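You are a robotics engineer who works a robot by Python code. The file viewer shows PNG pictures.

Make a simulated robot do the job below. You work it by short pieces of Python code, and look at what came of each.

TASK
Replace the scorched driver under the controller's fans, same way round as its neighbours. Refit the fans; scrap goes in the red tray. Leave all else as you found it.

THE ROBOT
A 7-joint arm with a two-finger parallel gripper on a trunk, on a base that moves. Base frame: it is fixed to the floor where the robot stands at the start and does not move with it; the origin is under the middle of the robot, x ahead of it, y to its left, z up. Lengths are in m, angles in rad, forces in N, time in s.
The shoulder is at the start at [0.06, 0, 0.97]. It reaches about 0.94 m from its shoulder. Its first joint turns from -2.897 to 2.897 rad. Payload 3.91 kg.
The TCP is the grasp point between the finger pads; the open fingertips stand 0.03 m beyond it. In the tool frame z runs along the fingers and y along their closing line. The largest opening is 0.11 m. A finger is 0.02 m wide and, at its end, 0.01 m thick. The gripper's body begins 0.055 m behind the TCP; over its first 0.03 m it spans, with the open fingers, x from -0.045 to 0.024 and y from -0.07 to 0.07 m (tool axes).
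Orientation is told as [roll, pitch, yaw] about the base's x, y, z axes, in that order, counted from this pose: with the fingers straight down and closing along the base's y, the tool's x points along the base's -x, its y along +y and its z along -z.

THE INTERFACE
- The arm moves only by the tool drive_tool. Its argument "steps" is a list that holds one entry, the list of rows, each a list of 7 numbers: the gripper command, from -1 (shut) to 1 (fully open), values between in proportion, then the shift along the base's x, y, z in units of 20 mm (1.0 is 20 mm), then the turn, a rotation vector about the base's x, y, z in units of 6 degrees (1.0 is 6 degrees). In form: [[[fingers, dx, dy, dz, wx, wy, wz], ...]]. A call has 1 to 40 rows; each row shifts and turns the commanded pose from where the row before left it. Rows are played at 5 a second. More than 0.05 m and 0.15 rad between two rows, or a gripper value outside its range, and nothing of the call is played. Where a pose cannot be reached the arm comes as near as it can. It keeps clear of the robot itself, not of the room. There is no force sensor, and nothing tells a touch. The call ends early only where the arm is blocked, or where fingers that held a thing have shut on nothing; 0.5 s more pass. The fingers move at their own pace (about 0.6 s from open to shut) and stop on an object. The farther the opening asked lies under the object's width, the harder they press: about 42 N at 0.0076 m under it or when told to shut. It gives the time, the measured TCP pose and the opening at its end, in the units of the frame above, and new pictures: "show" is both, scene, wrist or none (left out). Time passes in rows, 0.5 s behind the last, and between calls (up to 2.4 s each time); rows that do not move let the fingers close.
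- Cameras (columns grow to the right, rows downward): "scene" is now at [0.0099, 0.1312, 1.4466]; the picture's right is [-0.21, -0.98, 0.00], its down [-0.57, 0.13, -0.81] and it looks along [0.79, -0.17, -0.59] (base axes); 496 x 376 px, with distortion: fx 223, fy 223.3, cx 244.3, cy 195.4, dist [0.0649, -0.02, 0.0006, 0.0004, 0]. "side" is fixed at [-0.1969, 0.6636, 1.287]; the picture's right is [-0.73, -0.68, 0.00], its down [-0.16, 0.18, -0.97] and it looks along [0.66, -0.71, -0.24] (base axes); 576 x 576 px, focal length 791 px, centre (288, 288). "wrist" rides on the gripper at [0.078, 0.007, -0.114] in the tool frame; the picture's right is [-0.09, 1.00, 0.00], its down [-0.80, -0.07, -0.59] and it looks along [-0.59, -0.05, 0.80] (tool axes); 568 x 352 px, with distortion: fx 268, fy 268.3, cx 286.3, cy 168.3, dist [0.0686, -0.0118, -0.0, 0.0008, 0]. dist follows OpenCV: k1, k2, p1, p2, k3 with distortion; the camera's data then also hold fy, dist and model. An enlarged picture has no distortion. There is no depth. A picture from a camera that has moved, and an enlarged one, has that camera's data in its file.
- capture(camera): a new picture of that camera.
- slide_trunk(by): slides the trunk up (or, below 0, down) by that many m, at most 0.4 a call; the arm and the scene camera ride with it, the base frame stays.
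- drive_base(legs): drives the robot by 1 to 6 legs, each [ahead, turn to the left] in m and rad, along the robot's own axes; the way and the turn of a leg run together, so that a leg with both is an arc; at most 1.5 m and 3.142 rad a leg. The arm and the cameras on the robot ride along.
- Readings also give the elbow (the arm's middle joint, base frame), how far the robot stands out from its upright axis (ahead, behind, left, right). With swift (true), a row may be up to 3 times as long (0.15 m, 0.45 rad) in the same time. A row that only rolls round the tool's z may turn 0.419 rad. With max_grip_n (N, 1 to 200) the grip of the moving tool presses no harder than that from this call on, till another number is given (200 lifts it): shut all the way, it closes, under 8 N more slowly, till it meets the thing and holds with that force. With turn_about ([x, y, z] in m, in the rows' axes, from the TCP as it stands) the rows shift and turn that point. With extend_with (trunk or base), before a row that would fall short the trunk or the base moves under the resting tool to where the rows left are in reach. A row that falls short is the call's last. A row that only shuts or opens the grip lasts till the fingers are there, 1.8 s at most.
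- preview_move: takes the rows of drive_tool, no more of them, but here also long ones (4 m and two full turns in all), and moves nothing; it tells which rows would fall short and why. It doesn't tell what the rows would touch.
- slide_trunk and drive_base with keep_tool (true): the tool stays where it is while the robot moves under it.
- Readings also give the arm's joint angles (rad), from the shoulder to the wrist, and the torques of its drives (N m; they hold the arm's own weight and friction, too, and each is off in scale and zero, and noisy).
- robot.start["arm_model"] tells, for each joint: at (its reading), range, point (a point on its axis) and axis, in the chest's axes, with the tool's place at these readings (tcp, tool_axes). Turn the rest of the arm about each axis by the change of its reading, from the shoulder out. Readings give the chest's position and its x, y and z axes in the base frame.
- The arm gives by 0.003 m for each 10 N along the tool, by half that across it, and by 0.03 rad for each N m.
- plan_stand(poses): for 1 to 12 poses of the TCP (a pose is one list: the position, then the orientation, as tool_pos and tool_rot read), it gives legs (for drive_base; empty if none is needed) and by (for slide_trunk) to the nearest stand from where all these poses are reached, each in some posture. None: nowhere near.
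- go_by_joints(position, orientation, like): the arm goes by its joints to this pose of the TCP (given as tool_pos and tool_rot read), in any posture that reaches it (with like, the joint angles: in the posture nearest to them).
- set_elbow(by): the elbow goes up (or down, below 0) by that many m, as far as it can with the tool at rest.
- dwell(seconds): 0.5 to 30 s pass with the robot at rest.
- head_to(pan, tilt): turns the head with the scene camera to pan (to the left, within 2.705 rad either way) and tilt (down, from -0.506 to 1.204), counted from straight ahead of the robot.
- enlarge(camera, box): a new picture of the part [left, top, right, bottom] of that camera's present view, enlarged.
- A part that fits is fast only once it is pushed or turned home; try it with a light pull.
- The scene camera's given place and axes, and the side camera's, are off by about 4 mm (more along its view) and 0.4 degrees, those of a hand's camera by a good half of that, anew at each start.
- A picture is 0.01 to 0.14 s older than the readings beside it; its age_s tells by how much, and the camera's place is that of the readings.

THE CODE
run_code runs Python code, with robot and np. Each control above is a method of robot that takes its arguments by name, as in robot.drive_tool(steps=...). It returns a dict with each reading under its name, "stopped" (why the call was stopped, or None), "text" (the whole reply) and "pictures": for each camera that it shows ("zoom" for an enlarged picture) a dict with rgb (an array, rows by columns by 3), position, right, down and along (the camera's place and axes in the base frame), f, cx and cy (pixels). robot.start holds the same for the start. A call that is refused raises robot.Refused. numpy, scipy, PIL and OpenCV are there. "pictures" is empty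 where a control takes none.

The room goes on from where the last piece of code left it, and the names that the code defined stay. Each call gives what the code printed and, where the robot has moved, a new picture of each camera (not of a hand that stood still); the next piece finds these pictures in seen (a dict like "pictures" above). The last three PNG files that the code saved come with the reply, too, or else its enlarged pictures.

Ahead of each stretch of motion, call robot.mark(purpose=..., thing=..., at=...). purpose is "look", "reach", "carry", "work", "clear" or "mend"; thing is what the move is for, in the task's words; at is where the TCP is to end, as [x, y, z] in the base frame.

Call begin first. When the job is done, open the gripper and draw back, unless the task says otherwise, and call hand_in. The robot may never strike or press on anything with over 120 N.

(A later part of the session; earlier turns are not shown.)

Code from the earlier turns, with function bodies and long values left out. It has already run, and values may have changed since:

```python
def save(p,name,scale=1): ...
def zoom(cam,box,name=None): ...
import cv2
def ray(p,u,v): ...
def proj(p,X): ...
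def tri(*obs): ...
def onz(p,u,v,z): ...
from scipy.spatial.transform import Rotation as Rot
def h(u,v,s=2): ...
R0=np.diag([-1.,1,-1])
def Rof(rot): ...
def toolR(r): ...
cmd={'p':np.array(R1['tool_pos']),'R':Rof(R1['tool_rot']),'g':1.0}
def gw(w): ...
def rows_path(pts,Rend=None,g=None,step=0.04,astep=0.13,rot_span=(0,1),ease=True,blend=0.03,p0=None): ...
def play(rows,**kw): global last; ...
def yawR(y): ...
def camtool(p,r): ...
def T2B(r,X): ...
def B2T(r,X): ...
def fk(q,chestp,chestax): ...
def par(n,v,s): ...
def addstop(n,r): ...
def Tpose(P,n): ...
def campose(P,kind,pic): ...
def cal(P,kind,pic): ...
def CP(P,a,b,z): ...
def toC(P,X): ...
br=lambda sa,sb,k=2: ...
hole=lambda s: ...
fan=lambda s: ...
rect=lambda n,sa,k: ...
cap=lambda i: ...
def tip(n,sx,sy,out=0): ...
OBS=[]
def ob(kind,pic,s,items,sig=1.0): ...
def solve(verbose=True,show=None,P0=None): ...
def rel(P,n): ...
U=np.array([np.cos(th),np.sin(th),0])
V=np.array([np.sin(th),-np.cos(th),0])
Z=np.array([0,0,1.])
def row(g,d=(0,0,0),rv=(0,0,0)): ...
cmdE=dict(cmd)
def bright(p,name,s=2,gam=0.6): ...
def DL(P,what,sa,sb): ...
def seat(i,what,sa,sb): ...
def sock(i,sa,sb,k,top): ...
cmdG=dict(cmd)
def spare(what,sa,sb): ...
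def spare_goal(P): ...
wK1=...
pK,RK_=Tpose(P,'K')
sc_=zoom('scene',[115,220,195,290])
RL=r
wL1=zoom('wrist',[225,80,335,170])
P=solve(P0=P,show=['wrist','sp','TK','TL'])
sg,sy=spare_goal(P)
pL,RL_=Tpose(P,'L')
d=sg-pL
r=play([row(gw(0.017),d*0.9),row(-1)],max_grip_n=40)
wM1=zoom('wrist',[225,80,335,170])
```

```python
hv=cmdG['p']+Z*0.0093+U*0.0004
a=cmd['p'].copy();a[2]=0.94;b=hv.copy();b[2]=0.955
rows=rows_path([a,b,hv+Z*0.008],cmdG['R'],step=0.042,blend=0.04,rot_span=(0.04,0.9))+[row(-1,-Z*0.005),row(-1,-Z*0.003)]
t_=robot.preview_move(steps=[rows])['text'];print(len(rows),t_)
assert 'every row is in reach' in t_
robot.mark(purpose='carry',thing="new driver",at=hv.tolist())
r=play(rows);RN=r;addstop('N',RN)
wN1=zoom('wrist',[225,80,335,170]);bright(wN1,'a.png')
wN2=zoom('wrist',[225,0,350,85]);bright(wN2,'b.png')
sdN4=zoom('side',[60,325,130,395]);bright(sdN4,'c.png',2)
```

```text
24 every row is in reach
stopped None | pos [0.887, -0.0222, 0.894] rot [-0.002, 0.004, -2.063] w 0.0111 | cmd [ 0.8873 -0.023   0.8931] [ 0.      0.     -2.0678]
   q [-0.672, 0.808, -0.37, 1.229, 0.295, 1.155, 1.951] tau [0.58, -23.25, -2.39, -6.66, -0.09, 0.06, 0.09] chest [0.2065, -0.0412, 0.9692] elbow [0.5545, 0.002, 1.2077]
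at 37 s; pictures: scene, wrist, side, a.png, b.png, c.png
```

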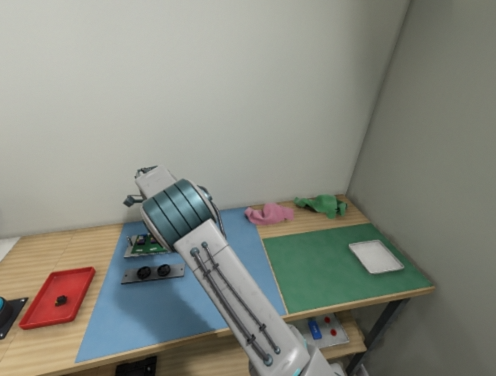

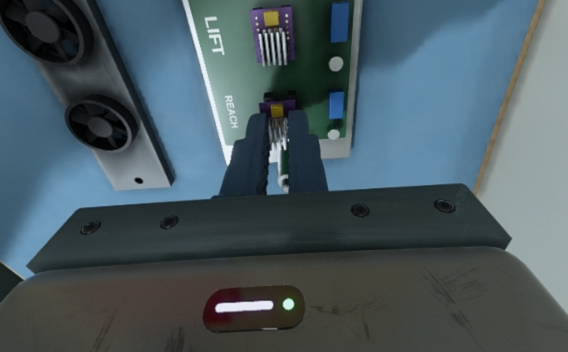

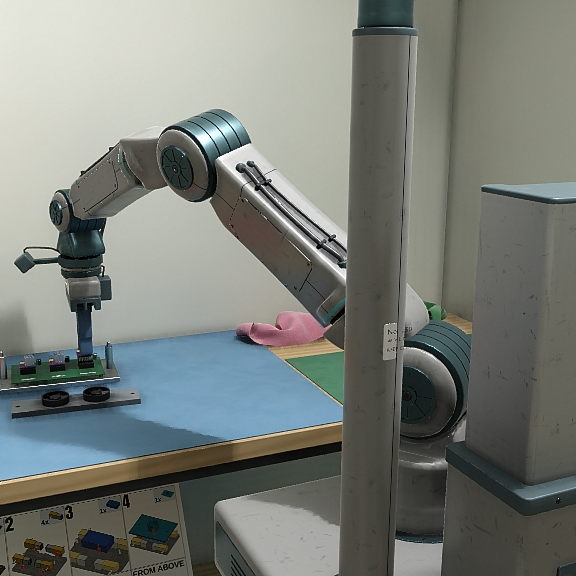

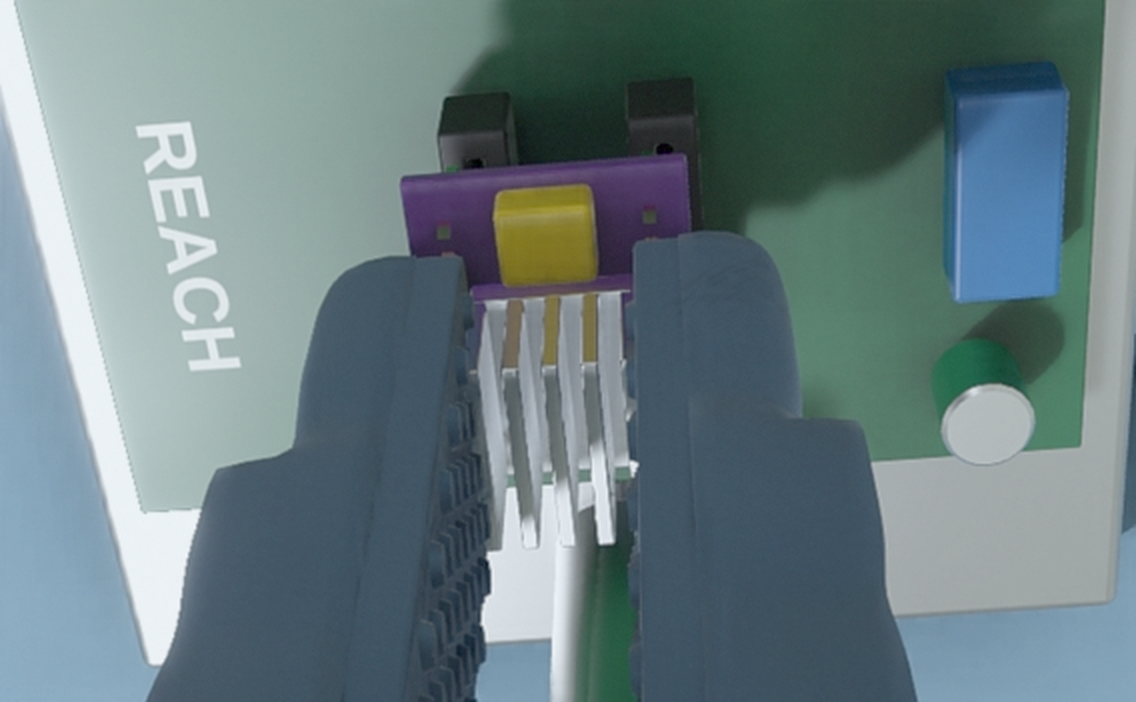

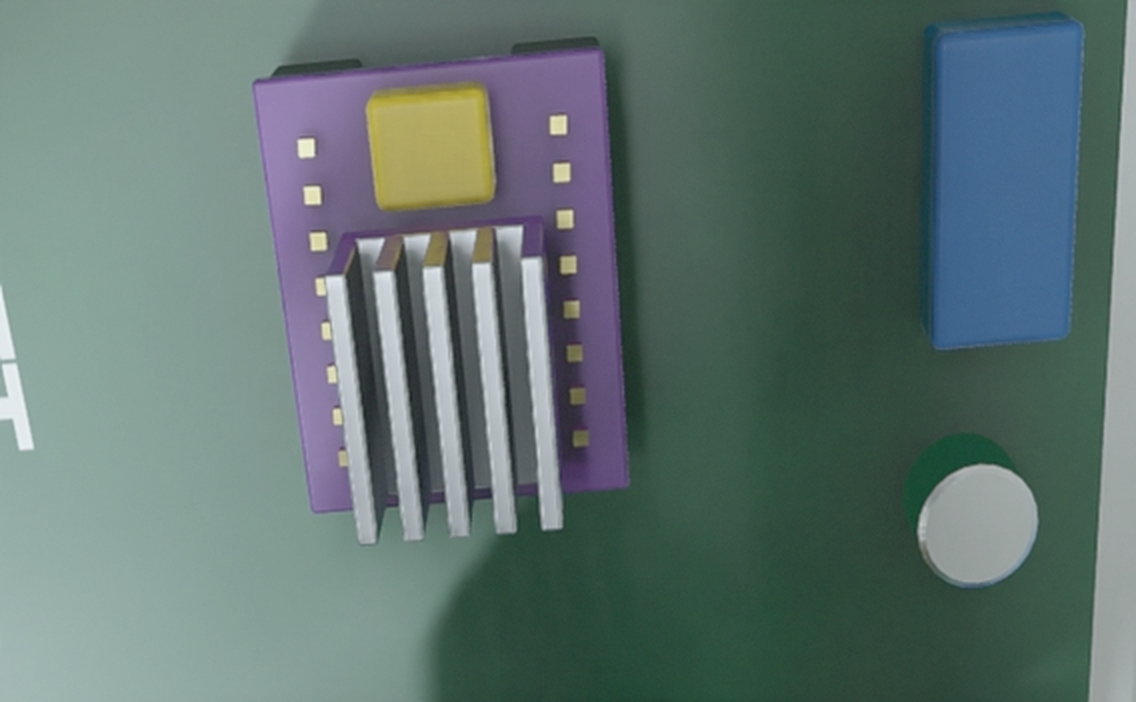

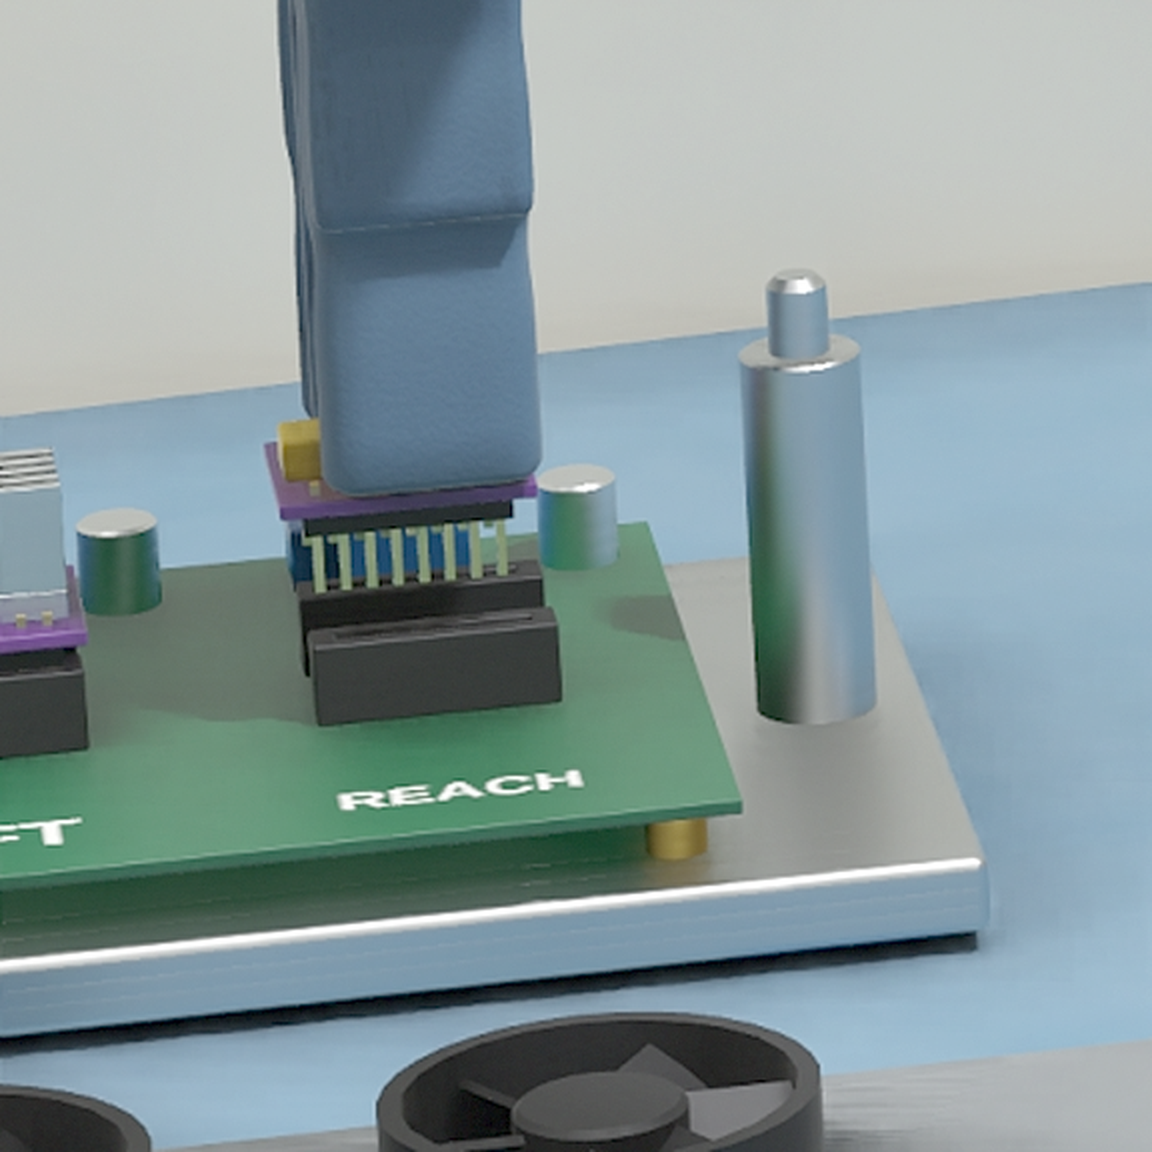

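```python
par('ih',[0.0025,0,0.0323,0,0,0],[.002,.0005,.002,.01,.01,.01])
def heldX(P,n,l):
    p,R=Tpose(P,n);q=P['ih'];return p+R@(q[:3]+Rot.from_rotvec(q[3:]).apply(np.array(l)*[1,1,-1]))
def held(n,what,sa,sb): return lambda P:heldX(P,n,DL(P,what,sa,sb))
def heldmid(n,sa): return lambda P:heldX(P,n,DL(P,'hs',sa,0))
ob('wN',wN1,2,[(held('N','pcb',1,-1),401,186),(held('N','pcb',1,1),687,162),(held('N','stub',3.5,-1),444,233),(held('N','stub',3.5,1),650,216.5),(heldmid('N',1),550,366),(heldmid('N',-1),569.5,545),
 (sock(-1,1,-1,1,0),444,98),(sock(-1,1,1,1,0),694,77),(rect('pcb',-1,2),1082,446),(rect('pcb',-1,1),142,513),(cap(-1),987.5,424)],1.5)
ob('wN',wN2,2,[(seat(0,'pcb',1,-1),253,82),(seat(0,'pcb',1,1),604,48),(seat(0,'pcb',-1,-1),312,514),(seat(0,'pcb',-1,1),630,488),(seat(0,'hs',1,-1),326,277),(seat(0,'hs',1,1),542,257),(seat(0,'hs',-1,-1),359,544),(seat(0,'hs',-1,1),563,528),(seat(0,'stub',3.5,-1),306.5,148),(seat(0,'stub',3.5,1),558,125),(seat(0,'stub',-3.5,1),580.5,438.5),(cap(0),978,525)],1.5)
ob('side',sdN4,2,[(held('N','pin',3.5,-1),321,592),(held('N','pin',-3.5,-1),503.5,575),(held('N','pin',0.5,-1),399,585),(held('N','pcb',1,-1),279,507),(held('N','pcb',1,1),264,443),(held('N','pcb',-1,-1),537,484)])
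P=solve(P0=P,show=['ih','TN','pin','seat','sock']);rel(P,'N')
def pinerr(P,n):
    s=P['seat'];c=toC(P,heldX(P,n,[0,0,P['pin'][3]]));e=c-[s[0]-s[3],s[1],P['sock'][3]]
    ax=toC(P,heldX(P,n,[1,0,0]))-toC(P,heldX(P,n,[0,0,0]));by=toC(P,heldX(P,n,[0,1,0]))-toC(P,heldX(P,n,[0,0,0]))
    print('pin tips rel. socket mouth mm',e*1000,'a-axis',ax,'b-axis',by,'above seat mm',(toC(P,heldX(P,n,[0,0,0]))[2]-s[2])*1000);return e
e=pinerr(P,'N')
```

```text
seat [-0.      0.0001  0.8506  0.046 ] +- [0.0001 0.0002 0.0004 0.0001]
sock [0.0119 0.0103 0.0049 0.8465] +- [0.     0.0001 0.0001 0.0004]
pin [ 0.0025  0.0076  0.0012 -0.0103] +- [0.     0.     0.0001 0.0001]
TN [ 0.0001 -0.0002  0.0001 -0.0001  0.     -0.0003] +- [0.0002 0.0002 0.0003 0.001  0.001  0.0009]
ih [ 0.0024  0.0001  0.0318  0.     -0.0011  0.0026] +- [0.0002 0.0001 0.0004 0.0071 0.0058 0.006 ]
[('side', 0.55), ('side', 0.93), ('sc0', 0.77), ('scene', 0.36), ('wA', 0.24), ('wA', 0.23), ('wA', 0.35), ('side', 0.6), ('side', 0.31), ('side', 0.14), ('sc0', 0.31), ('wB', 0.31), ('wB', 0.31), ('side', 0.52), ('wE', 0.33), ('wE', 0.35), ('side', 0.69), ('side', 0.49), ('wF', 0.43), ('wF', 0.13), ('side', 0.42), ('wF', 0.32), ('side', 0.81), ('scene', 0.78), ('w0', 1.0), ('wG', 0.4), ('wG', 0.31), ('wK', 0.28), ('wL', 0.32), ('wN', 0.3), ('wN', 0.29), ('side', 0.3)]
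N tcp in C [-0.0466 -0.0012  0.8936] tip in C [-0.0464 -0.0012  0.8636] rpy [-0.0018  0.0041 -2.0627] yaw err 0.0029543645361291837
pin tips rel. socket mouth mm [ 1.9566 -1.2477  5.1573] a-axis [ 1.     -0.0004  0.003 ] b-axis [ 0.0004  1.     -0.0018] above seat mm 11.309470725449412
at 37 s; pictures: none, as the robot has not moved
```

```python
d=-e[0]*U-e[1]*V
r=play([row(-1,d*0.7-Z*0.002),row(-1,d*0.3-Z*0.0018)]);RO=r;addstop('O',RO)
wO1=zoom('wrist',[225,80,335,170]);bright(wO1,'a.png')
wO2=zoom('wrist',[225,0,350,85])
sdO4=zoom('side',[60,325,130,395]);bright(sdO4,'c.png',2)
def gray(p): 
    g_=cv2.cvtColor(np.asarray(p['rgb']).astype(np.uint8),cv2.COLOR_RGB2GRAY).astype(np.float32);return (g_/255)**0.6
def track(p0,p1,uv,rad=10,srch=22,guess=(0,0)):
    A=gray(p0);B=gray(p1);out=[];sc=[]
    for u,v in uv:
        T=cv2.getRectSubPix(A,(2*rad+1,2*rad+1),(float(u),float(v)));S=cv2.getRectSubPix(B,(2*(rad+srch)+1,)*2,(float(u+guess[0]),float(v+guess[1])))
        M=cv2.matchTemplate(S,T,cv2.TM_CCOEFF_NORMED);j,i=np.unravel_index(M.argmax(),M.shape);di=dj=0
        if 0<i<M.shape[1]-1: di=0.5*(M[j,i-1]-M[j,i+1])/(M[j,i-1]-2*M[j,i]+M[j,i+1])
        if 0<j<M.shape[0]-1: dj=0.5*(M[j-1,i]-M[j+1,i])/(M[j-1,i]-2*M[j,i]+M[j+1,i])
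        out.append([u+guess[0]+i+di-srch,v+guess[1]+j+dj-srch]);sc.append(M.max())
    return np.array(out),np.array(sc)
oN1,oN2,oNs=OBS[-3:]
t1,c1=track(wN1,wO1,oN1[3]);t2,c2=track(wN2,wO2,oN2[3],rad=28)
print(np.c_[t1-oN1[3],c1]);print(np.c_[t2-oN2[3],c2])
fpts=np.array([h(330,228),h(525,212),h(310,450),h(400,500)])
ts,cs_=track(sdN4,sdO4,fpts,rad=14,srch=30);print(np.c_[ts-fpts,cs_])
```

```text
stopped None | pos [0.8876, -0.0253, 0.89] rot [-0.002, 0.004, -2.063] w 0.0111 | cmd [ 0.8875 -0.0253  0.8893] [ 0.      0.     -2.0678]
   q [-0.668, 0.812, -0.37, 1.232, 0.297, 1.148, 1.946] tau [0.45, -22.9, -2.27, -6.7, -0.09, 0.04, 0.1] chest [0.2065, -0.0412, 0.9692] elbow [0.5556, 0.0013, 1.2055]
[[ -0.2312   0.0453   0.9762]
 [ -0.0246   0.1008   0.952 ]
 [ -0.0244  -0.0369   0.989 ]
 [  0.0617  -0.1948   0.9718]
 [ -0.0335  -0.0087   0.986 ]
 [ -8.8579  15.8931   0.9835]
 [-10.9803  -2.8638   0.999 ]
 [ -7.9018  -2.8739   0.9707]
 [ -2.5844   1.7125   0.9868]
 [-12.9836   2.3969   0.9859]
 [ -4.6593   0.9235   0.8389]]
[[-16.6357 -14.2749   0.9679]
 [-11.4781 -15.2494   0.891 ]
 [-15.1886  -6.7288   0.9138]
 [-10.2035  -8.105    0.9652]
 [-15.9765 -11.8925   0.9592]
 [-13.03   -12.131    0.949 ]
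 [-14.9365  -6.8768   0.9242]
 [-12.6381  -7.5875   0.953 ]
 [-16.0433 -13.2552   0.9435]
 [-11.8708 -13.8747   0.9794]
 [-12.5429  -9.3789   0.9654]
 [ -4.4932  -7.3091   0.9548]]
[[10.7666 16.2036  0.9122]
 [10.2947 16.7962  0.9945]
 [11.1403 15.8918  0.9711]
 [26.5995 13.934   0.9712]]
at 38 s; pictures: scene, wrist, side, a.png, c.png
```

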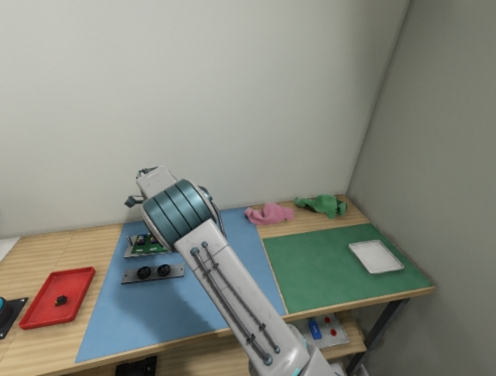

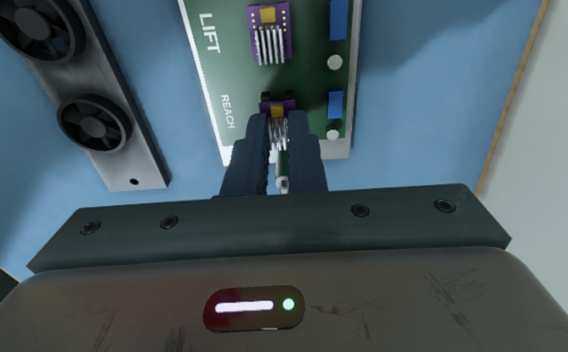

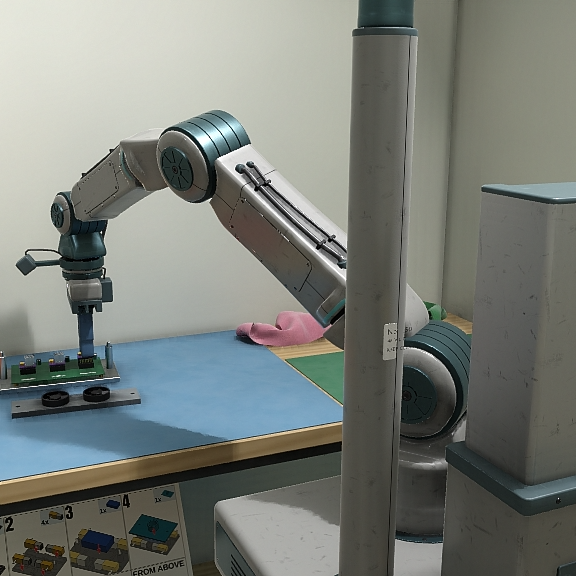

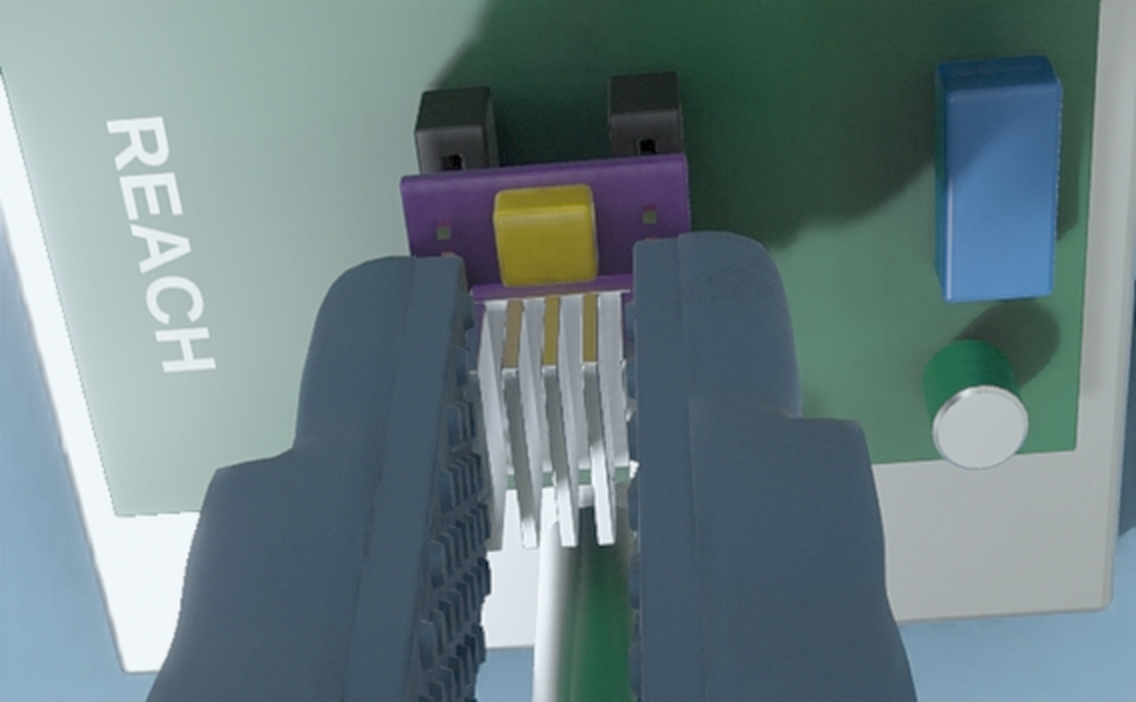

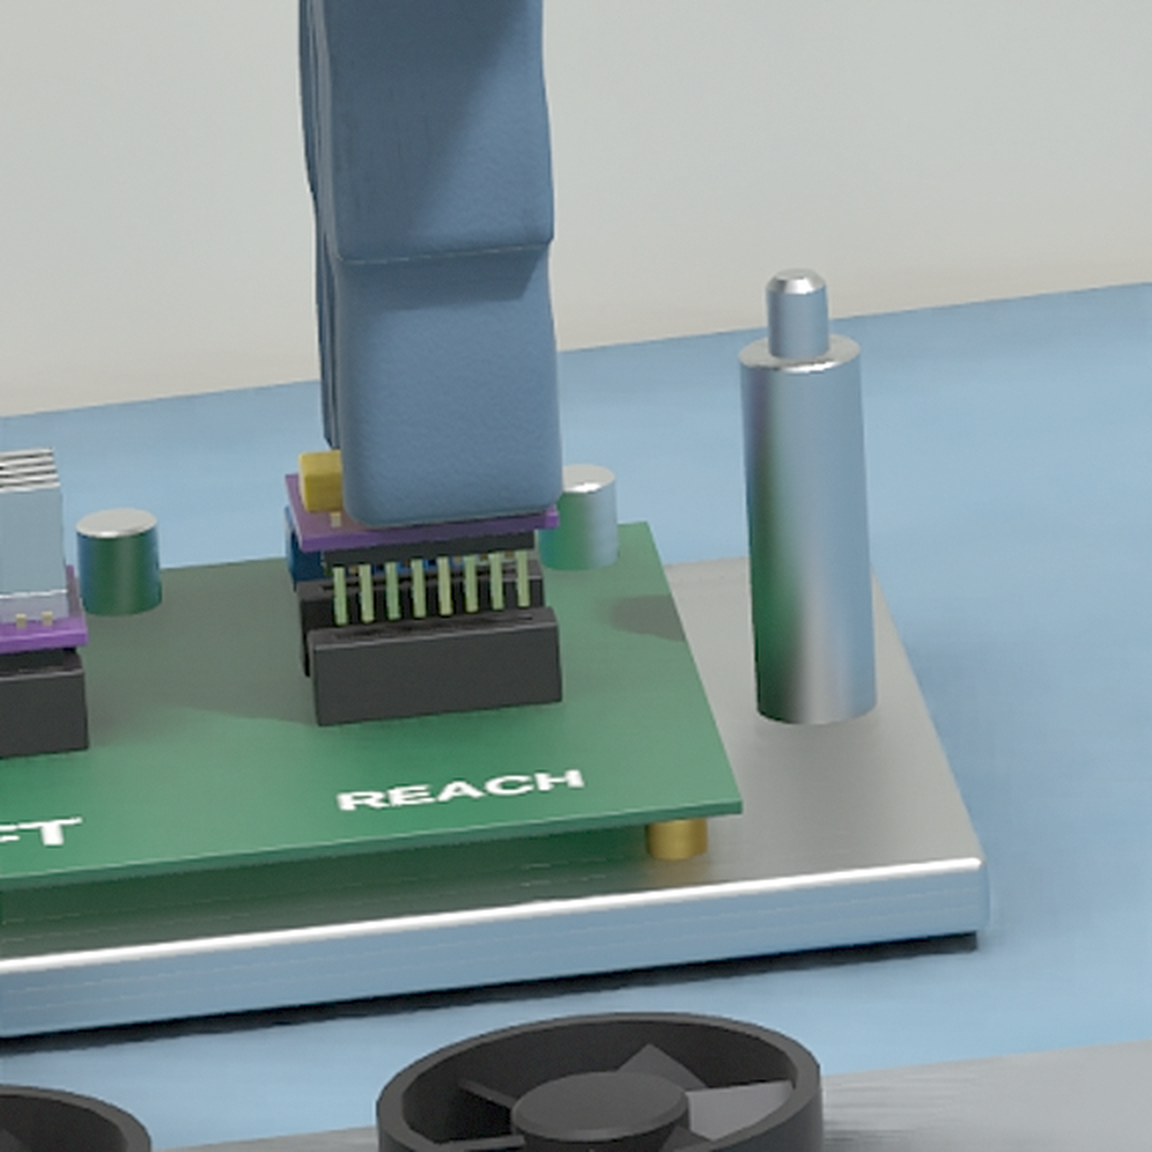

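```python
OBS.append(('wO',wO1,oN1[2][6:],t1[6:],1.5))
OBS.append(('wO',wO2,oN2[2],t2,2))
ob('side',sdO4,2,[(held('O','pin',3.5,-1),342,624),(held('O','pin',-3.5,-1),524.5,607),(held('O','pin',0.5,-1),420,617),(held('O','pcb',1,-1),300,539),(held('O','pcb',1,1),285,475),(held('O','pcb',-1,-1),558.5,516)])
P=solve(P0=P,show=['ih','TO']);e=pinerr(P,'O')
```

```text
ih [ 0.0024  0.0001  0.0318  0.0007 -0.0002  0.0036] +- [0.0002 0.0001 0.0004 0.0062 0.0048 0.0054]
TO [-0.0002  0.0002 -0.0001 -0.0001  0.     -0.0002] +- [0.0002 0.0002 0.0003 0.001  0.001  0.0009]
[('side', 0.57), ('side', 0.95), ('sc0', 0.77), ('scene', 0.37), ('wA', 0.24), ('wA', 0.24), ('wA', 0.36), ('side', 0.59), ('side', 0.3), ('side', 0.15), ('sc0', 0.31), ('wB', 0.29), ('wB', 0.31), ('side', 0.52), ('wE', 0.34), ('wE', 0.36), ('side', 0.68), ('side', 0.49), ('wF', 0.43), ('wF', 0.13), ('side', 0.42), ('wF', 0.31), ('side', 0.81), ('scene', 0.78), ('w0', 1.0), ('wG', 0.39), ('wG', 0.3), ('wK', 0.29), ('wL', 0.34), ('wN', 0.28), ('wN', 0.28), ('side', 0.3), ('wO', 0.36), ('wO', 0.37), ('side', 0.38)]
pin tips rel. socket mouth mm [-0.0329 -0.0072  1.1765] a-axis [1.     0.0007 0.004 ] b-axis [-0.0007  1.     -0.0024] above seat mm 7.33282921288414
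at 38 s; pictures: none, as the robot has not moved
```

```python
zseat=cmd['p'][2]-0.00733
robot.mark(purpose='work',thing="new driver",at=[cmd['p'][0],cmd['p'][1],zseat])
r=play([row(-1,-Z*d) for d in (0.0015,0.0015,0.002,0.002,0.002,0.001)]);RP=r
wP1=zoom('wrist',[225,80,335,170]);bright(wP1,'a.png')
sdP4=zoom('side',[60,325,130,395]);bright(sdP4,'c.png',2)
print(cmd['p'][2]-zseat)
```

```text
stopped None | pos [0.8873, -0.0255, 0.8827] rot [-0.001, 0.006, -2.063] w 0.0111 | cmd [ 0.8875 -0.0253  0.8793] [ 0.      0.     -2.0678]
   q [-0.667, 0.819, -0.367, 1.241, 0.298, 1.133, 1.944] tau [0.49, -18.9, -1.74, -4.92, -0.12, -0.12, 0.11] chest [0.206, -0.0412, 0.9692] elbow [0.5553, -0.0008, 1.2047]
-0.00266999999999995
at 39 s; pictures: scene, wrist, side, a.png, c.png
```

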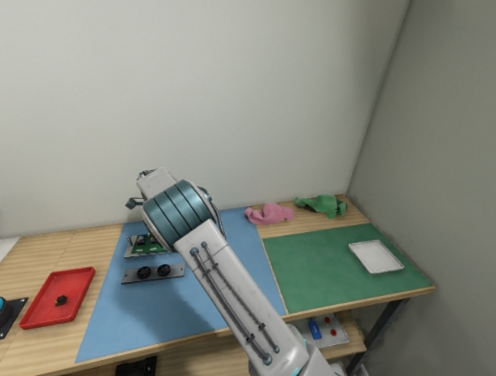

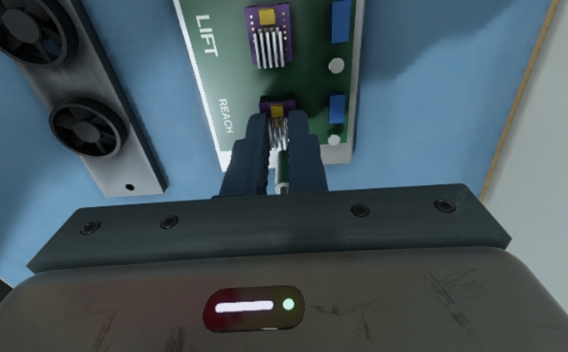

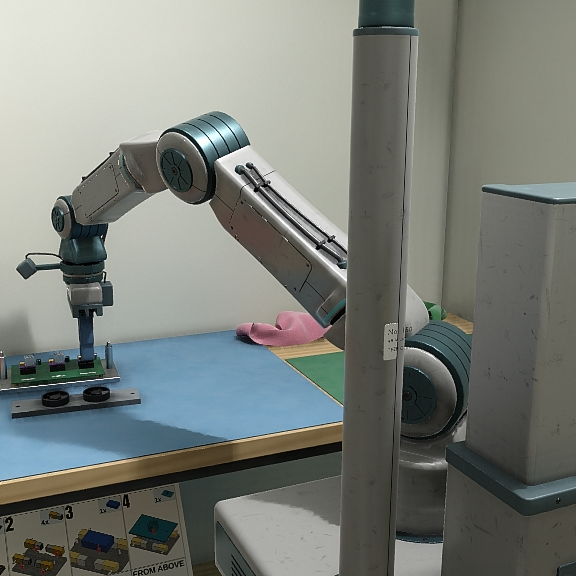

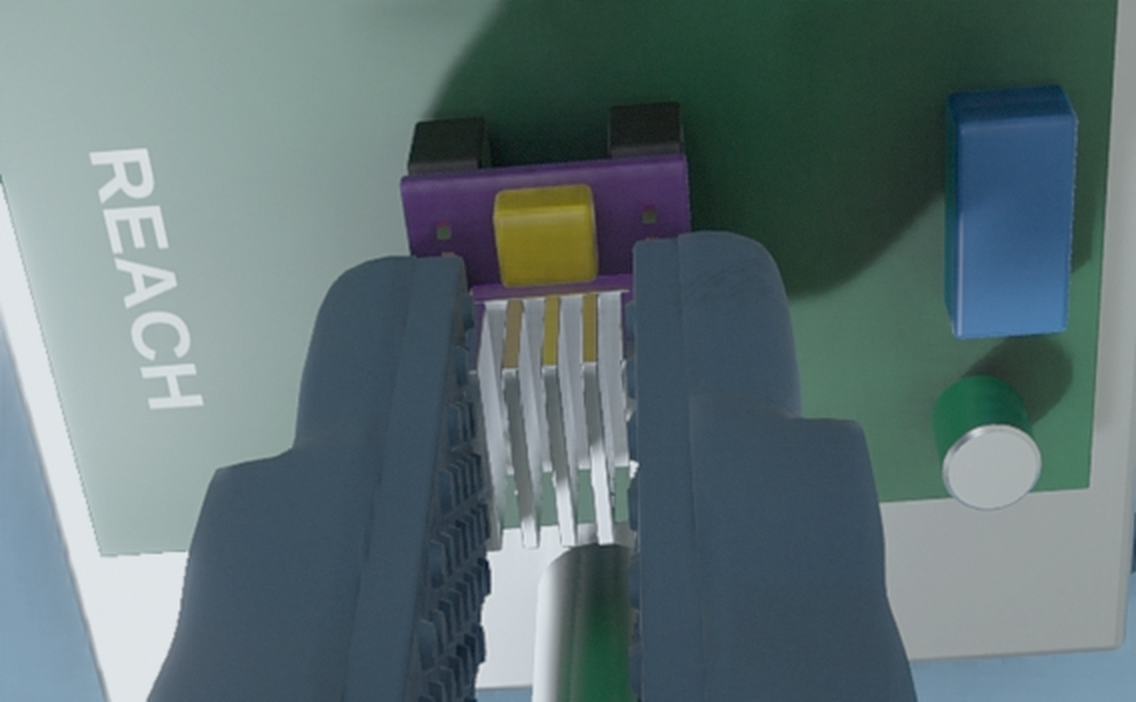

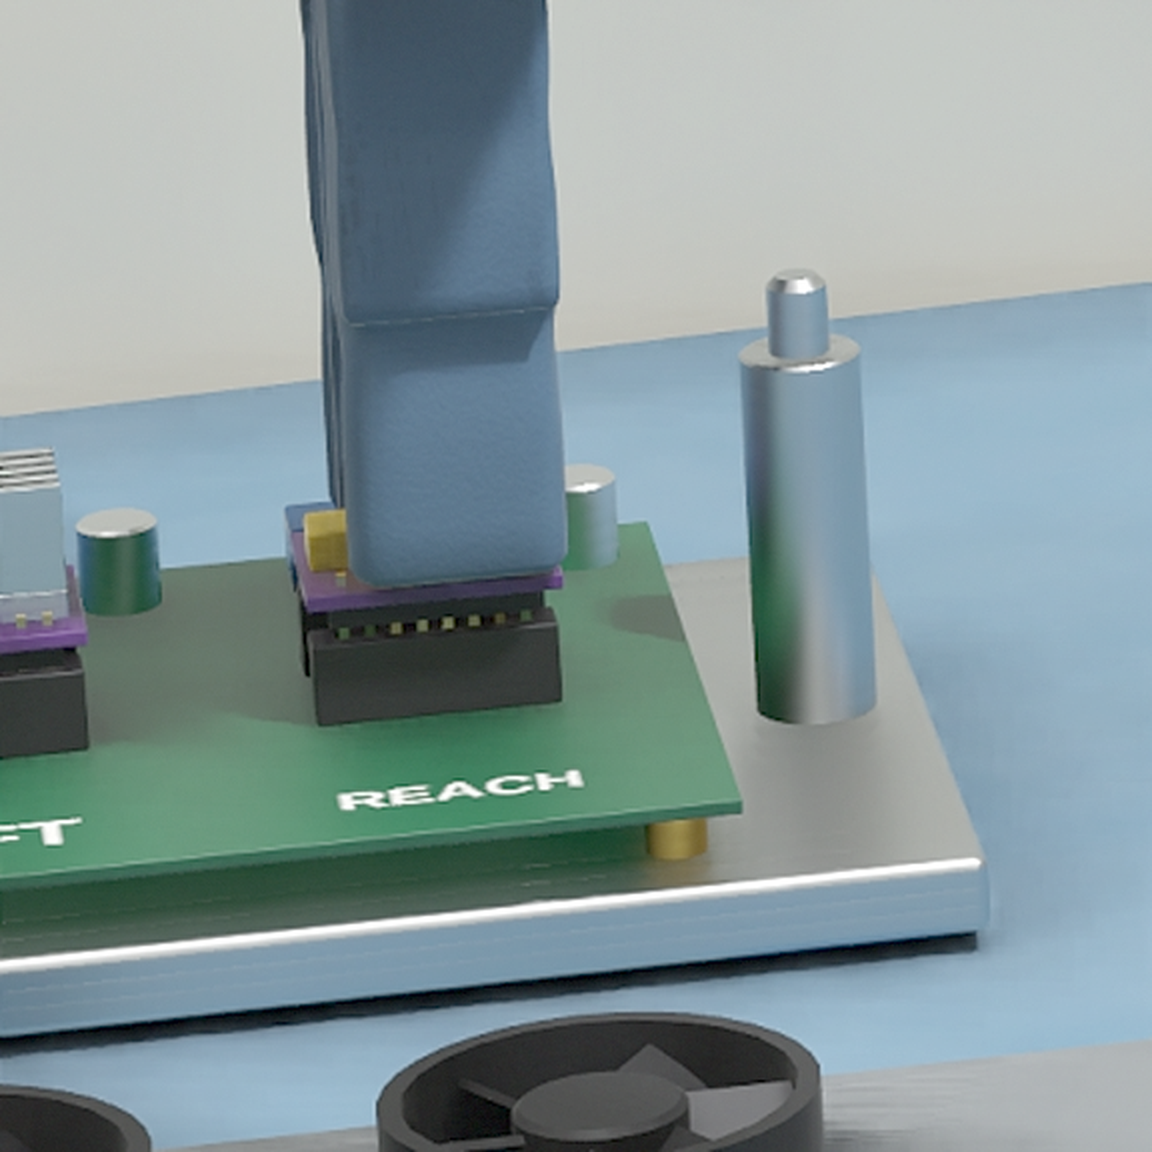

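```python
r=play([row(-1,-Z*d) for d in (0.0015,0.0015,0.001)]);RQ=r
wQ1=zoom('wrist',[225,80,335,170]);bright(wQ1,'a.png')
sdQ4=zoom('side',[60,325,130,395]);bright(sdQ4,'c.png',2)
print(cmd['p'][2]-zseat)
```

```text
stopped None | pos [0.8871, -0.0246, 0.8828] rot [0.001, 0.006, -2.062] w 0.0111 | cmd [ 0.8875 -0.0253  0.8753] [ 0.      0.     -2.0678]
   q [-0.667, 0.82, -0.367, 1.241, 0.298, 1.129, 1.944] tau [0.34, -15.31, -1.51, -3.49, -0.06, -0.32, 0.08] chest [0.206, -0.0422, 0.9699] elbow [0.5554, -0.0003, 1.2031]
-0.006669999999999843
at 40 s; pictures: scene, wrist, side, a.png, c.png
```

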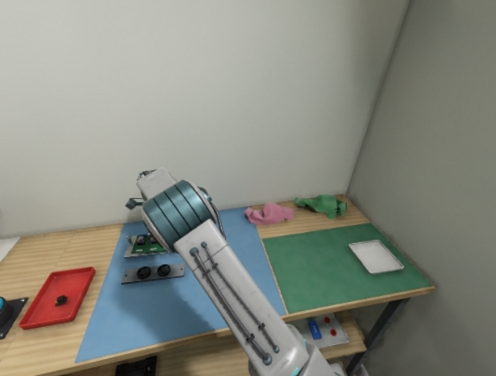

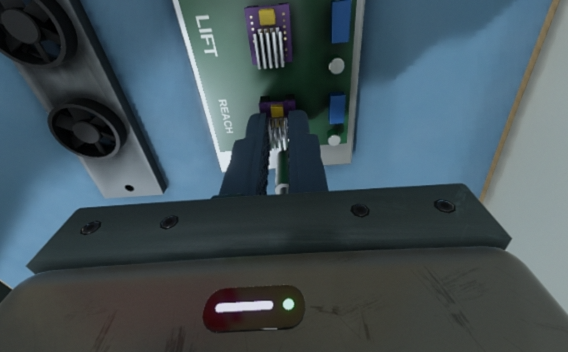

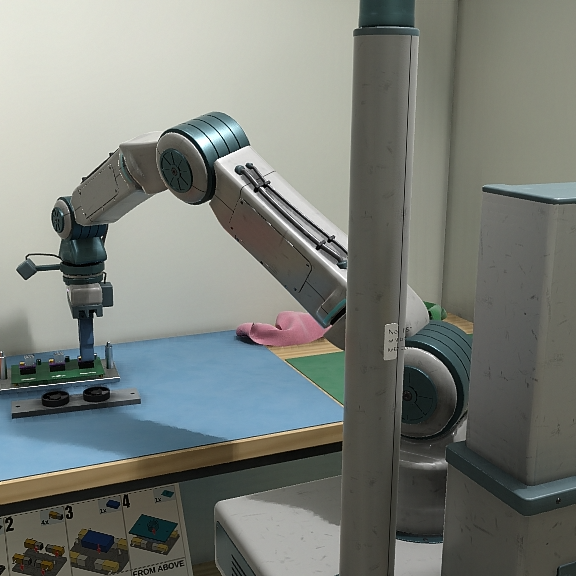

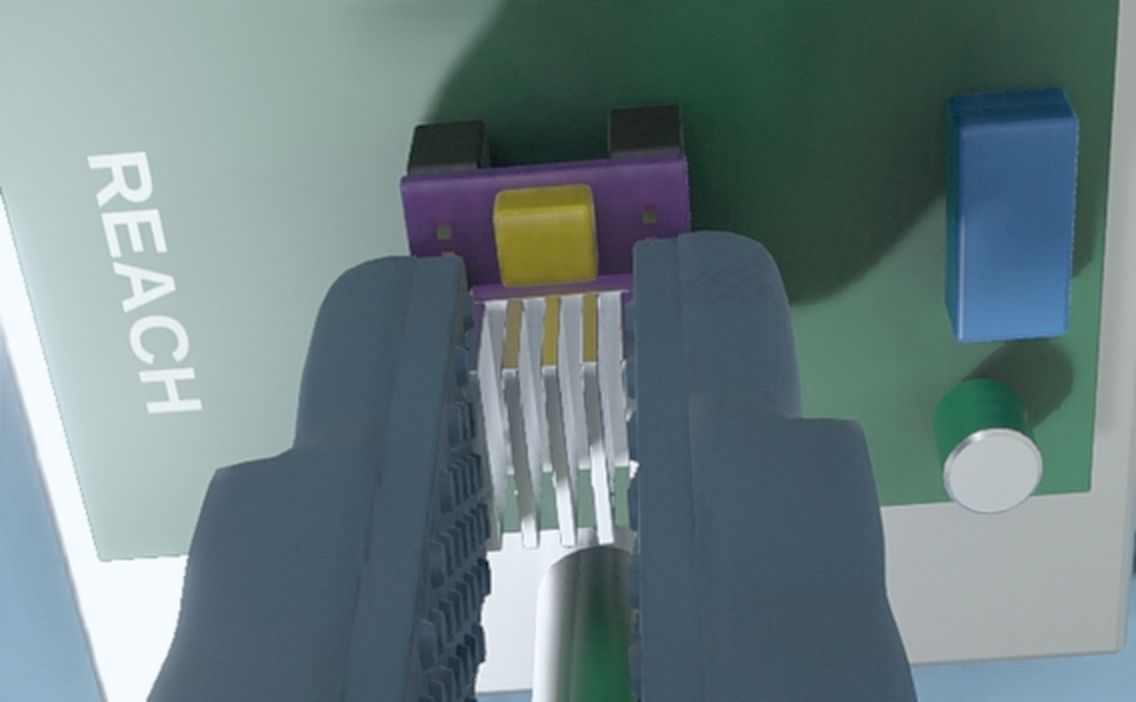

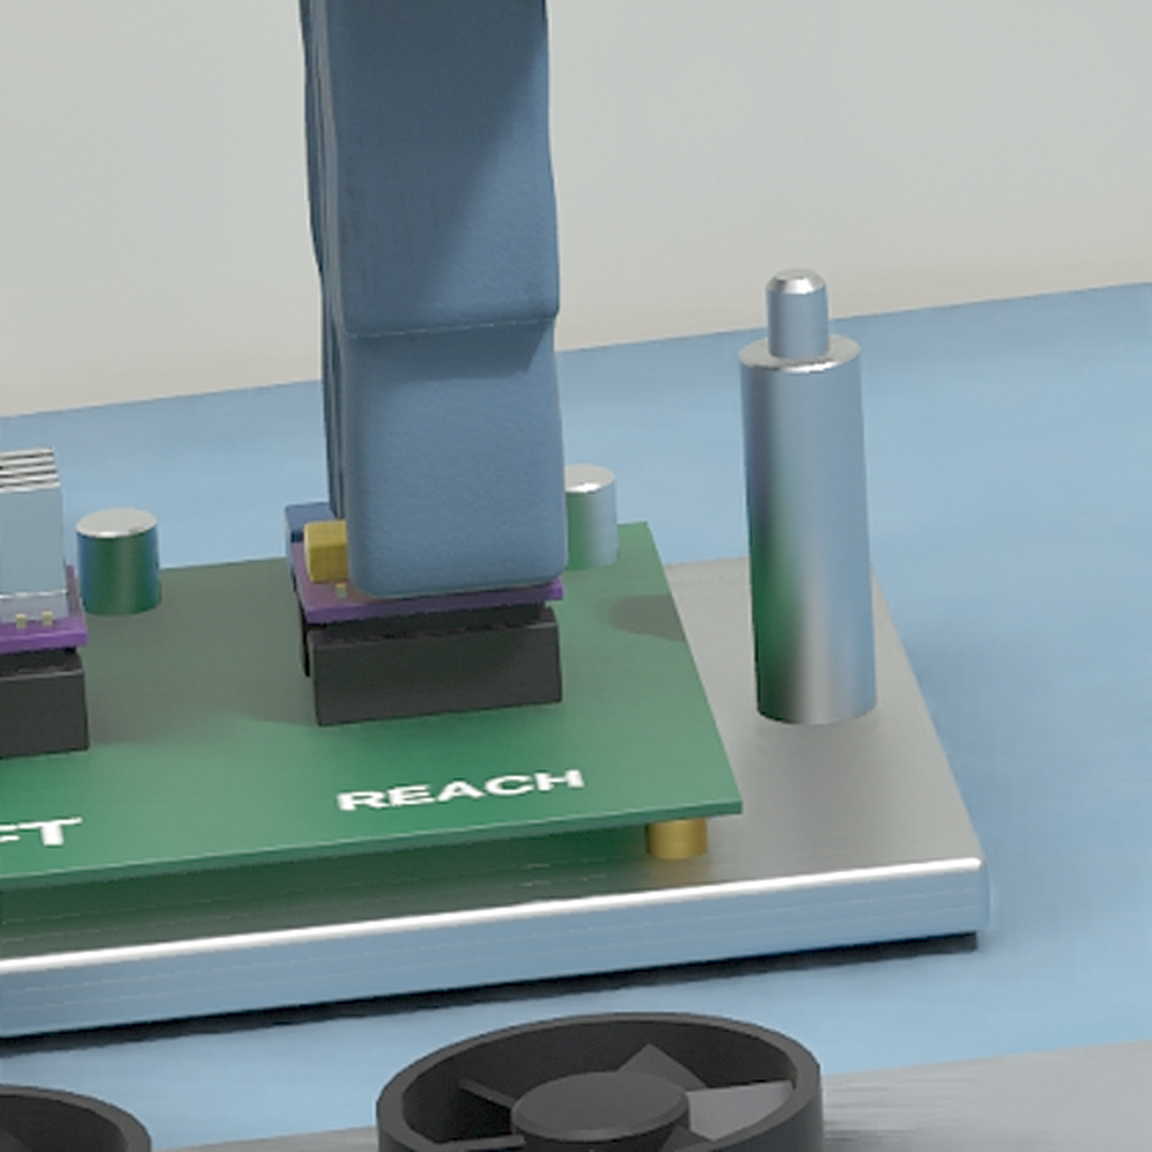

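```python
robot.mark(purpose='work',thing="new driver",at=[cmd['p'][0],cmd['p'][1],zseat+0.0015])
r=play([row(-1,Z*d) for d in (0.003,0.003,0.0014,0.0008)]);RR=r
wR1=zoom('wrist',[225,80,335,170]);bright(wR1,'a.png')
sdR4=zoom('side',[60,325,130,395]);bright(sdR4,'c.png',2)
print(cmd['p'][2]-zseat)
pp=np.array([h(325,550),h(320,610),h(555,590)]);print(track(sdQ4,sdR4,pp,rad=7,srch=8)[0]-pp)
```

```text
stopped None | pos [0.8873, -0.0246, 0.8828] rot [-0.002, 0.004, -2.064] w 0.0111 | cmd [ 0.8875 -0.0253  0.8835] [ 0.      0.     -2.0678]
   q [-0.668, 0.82, -0.368, 1.239, 0.297, 1.134, 1.946] tau [0.18, -25.25, -2.84, -7.93, -0.13, 0.15, 0.16] chest [0.2069, -0.0421, 0.9705] elbow [0.5547, 0.0001, 1.2035]
0.0015300000000001424
[[ 0.6482 -0.0555]
 [ 0.0863  0.0059]
 [-0.1953 -0.1454]]
at 41 s; pictures: scene, wrist, side, a.png, c.png
```

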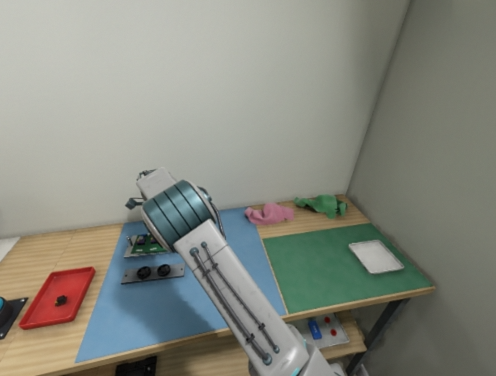

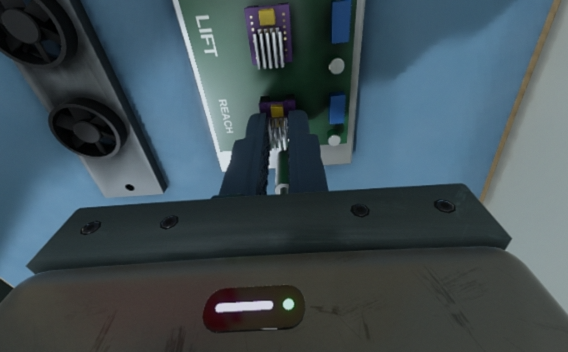

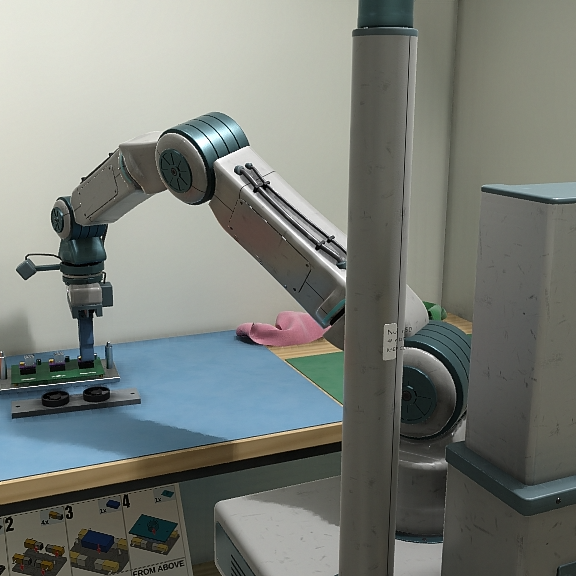

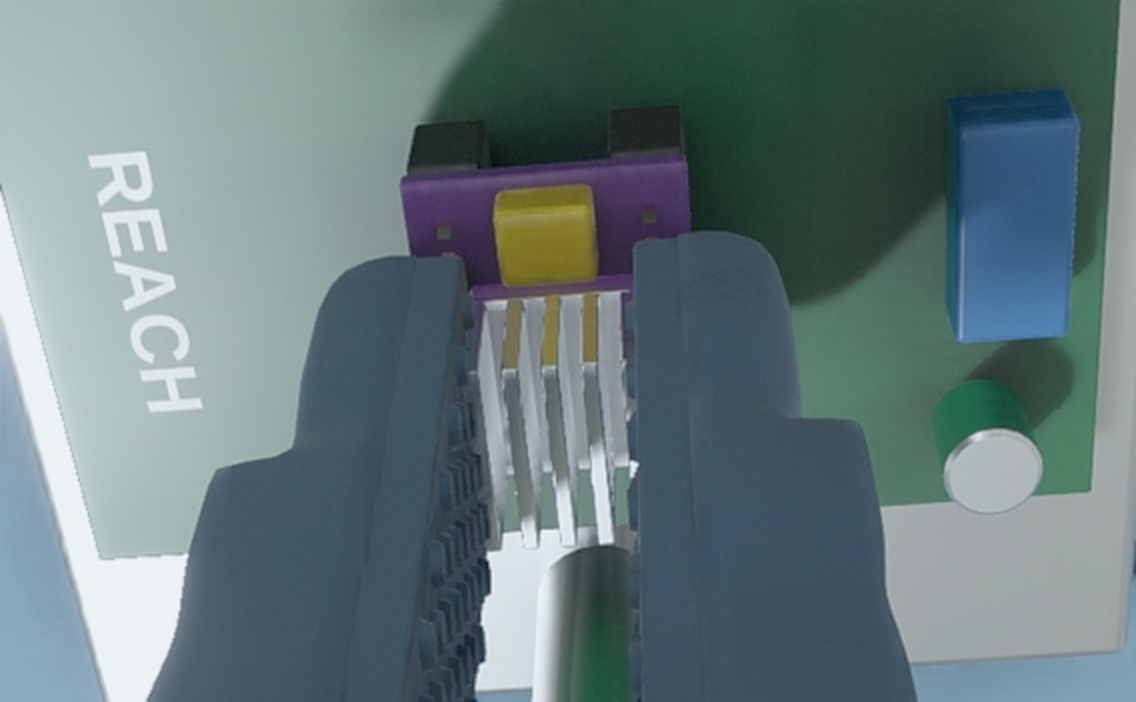

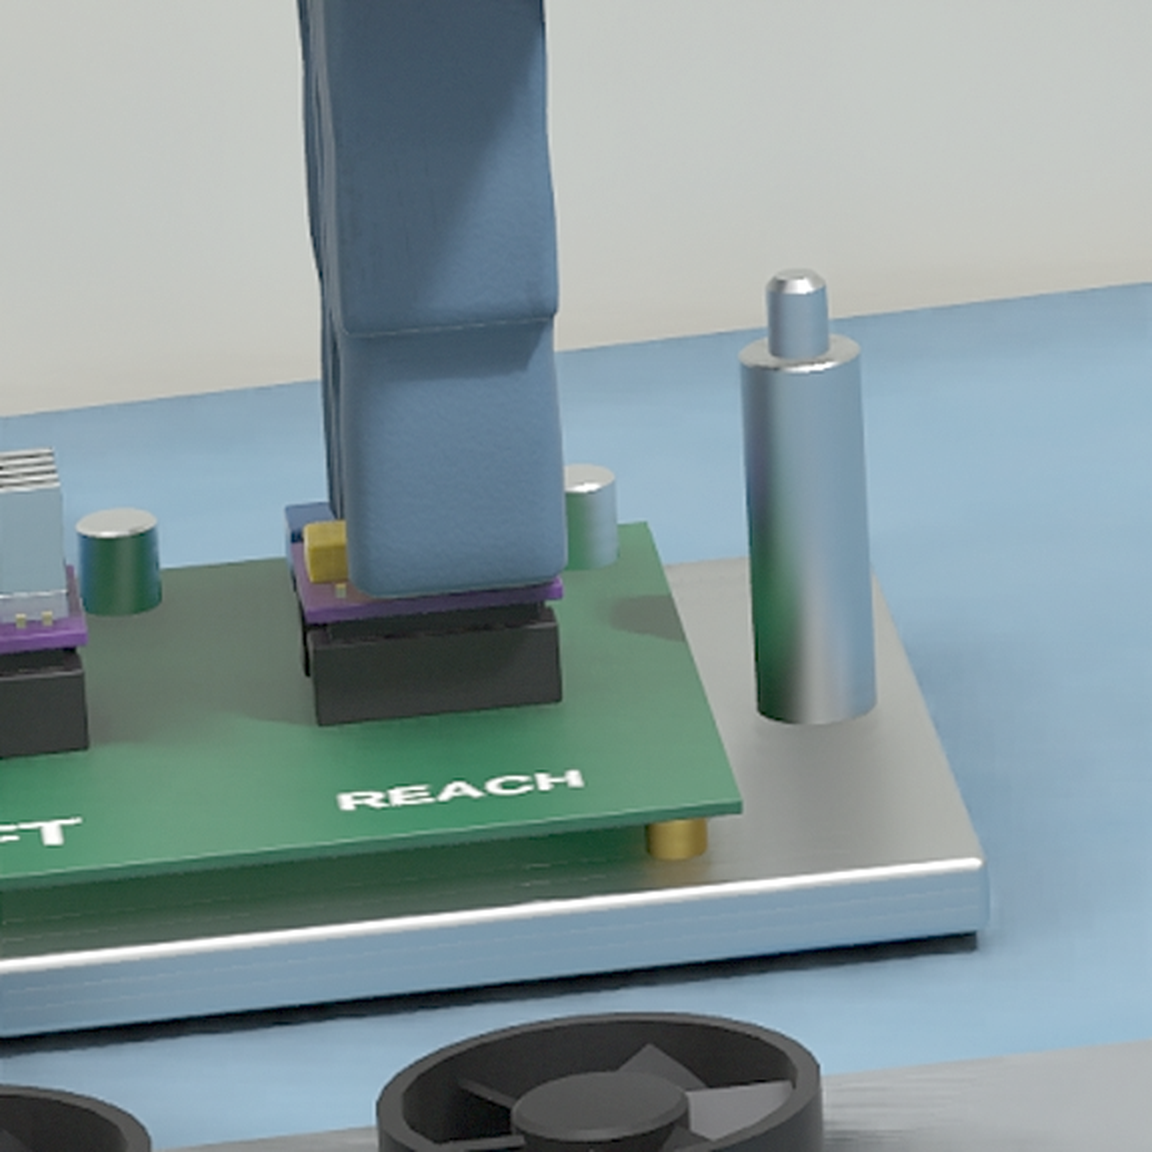

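```python
robot.mark(purpose='clear',thing="new driver",at=(cmd['p']+Z*0.025).tolist())
r=play([row(-1,-Z*0.0015),row(gw(0.03)),row(gw(0.03),Z*0.008),row(gw(0.03),Z*0.018)])
sdS4=zoom('side',[60,325,130,395]);bright(sdS4,'c.png',2)
wS=zoom('wrist',[200,0,360,150]);bright(wS,'b.png',2,0.7)
gp=cmdE['p'].copy();gp[2]=0.8527
robot.mark(purpose='reach',thing="controller's fans",at=gp.tolist())
a=cmd['p'].copy();a[2]=0.925;b=gp.copy();b[2]=0.925
r=play(rows_path([a,b,gp+Z*0.003],g=gw(0.064),step=0.027,blend=0.04)+[row(gw(0.064),-Z*0.003)]);RT=r;addstop('T',RT)
wT1=zoom('wrist',[200,70,370,200]);save(wT1,'a.png',2)
sdT=zoom('side',[10,330,150,440])
```

```text
stopped None | pos [0.8875, -0.0248, 0.9083] rot [-0.002, 0.004, -2.064] w 0.0302 | cmd [ 0.8875 -0.0253  0.908 ] [ 0.      0.     -2.0678]
   q [-0.668, 0.794, -0.374, 1.21, 0.288, 1.189, 1.953] tau [0.36, -23.24, -2.48, -6.74, -0.12, -0.03, 0.06] chest [0.2068, -0.042, 0.9707] elbow [0.5527, 0.0017, 1.2093]
stopped None | pos [0.7916, 0.0609, 0.8544] rot [-0.004, 0.004, -2.064] w 0.0642 | cmd [0.7904 0.0602 0.8527] [ 0.      0.     -2.0678]
   q [-0.883, 0.651, -0.356, 1.648, 0.278, 0.894, 2.082] tau [0.13, -19.87, -2.37, -6.32, -0.11, 0.02, 0.1] chest [0.2067, -0.042, 0.9707] elbow [0.4974, 0.0461, 1.251]
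at 45 s; pictures: scene, wrist, side, c.png, b.png, a.png
```

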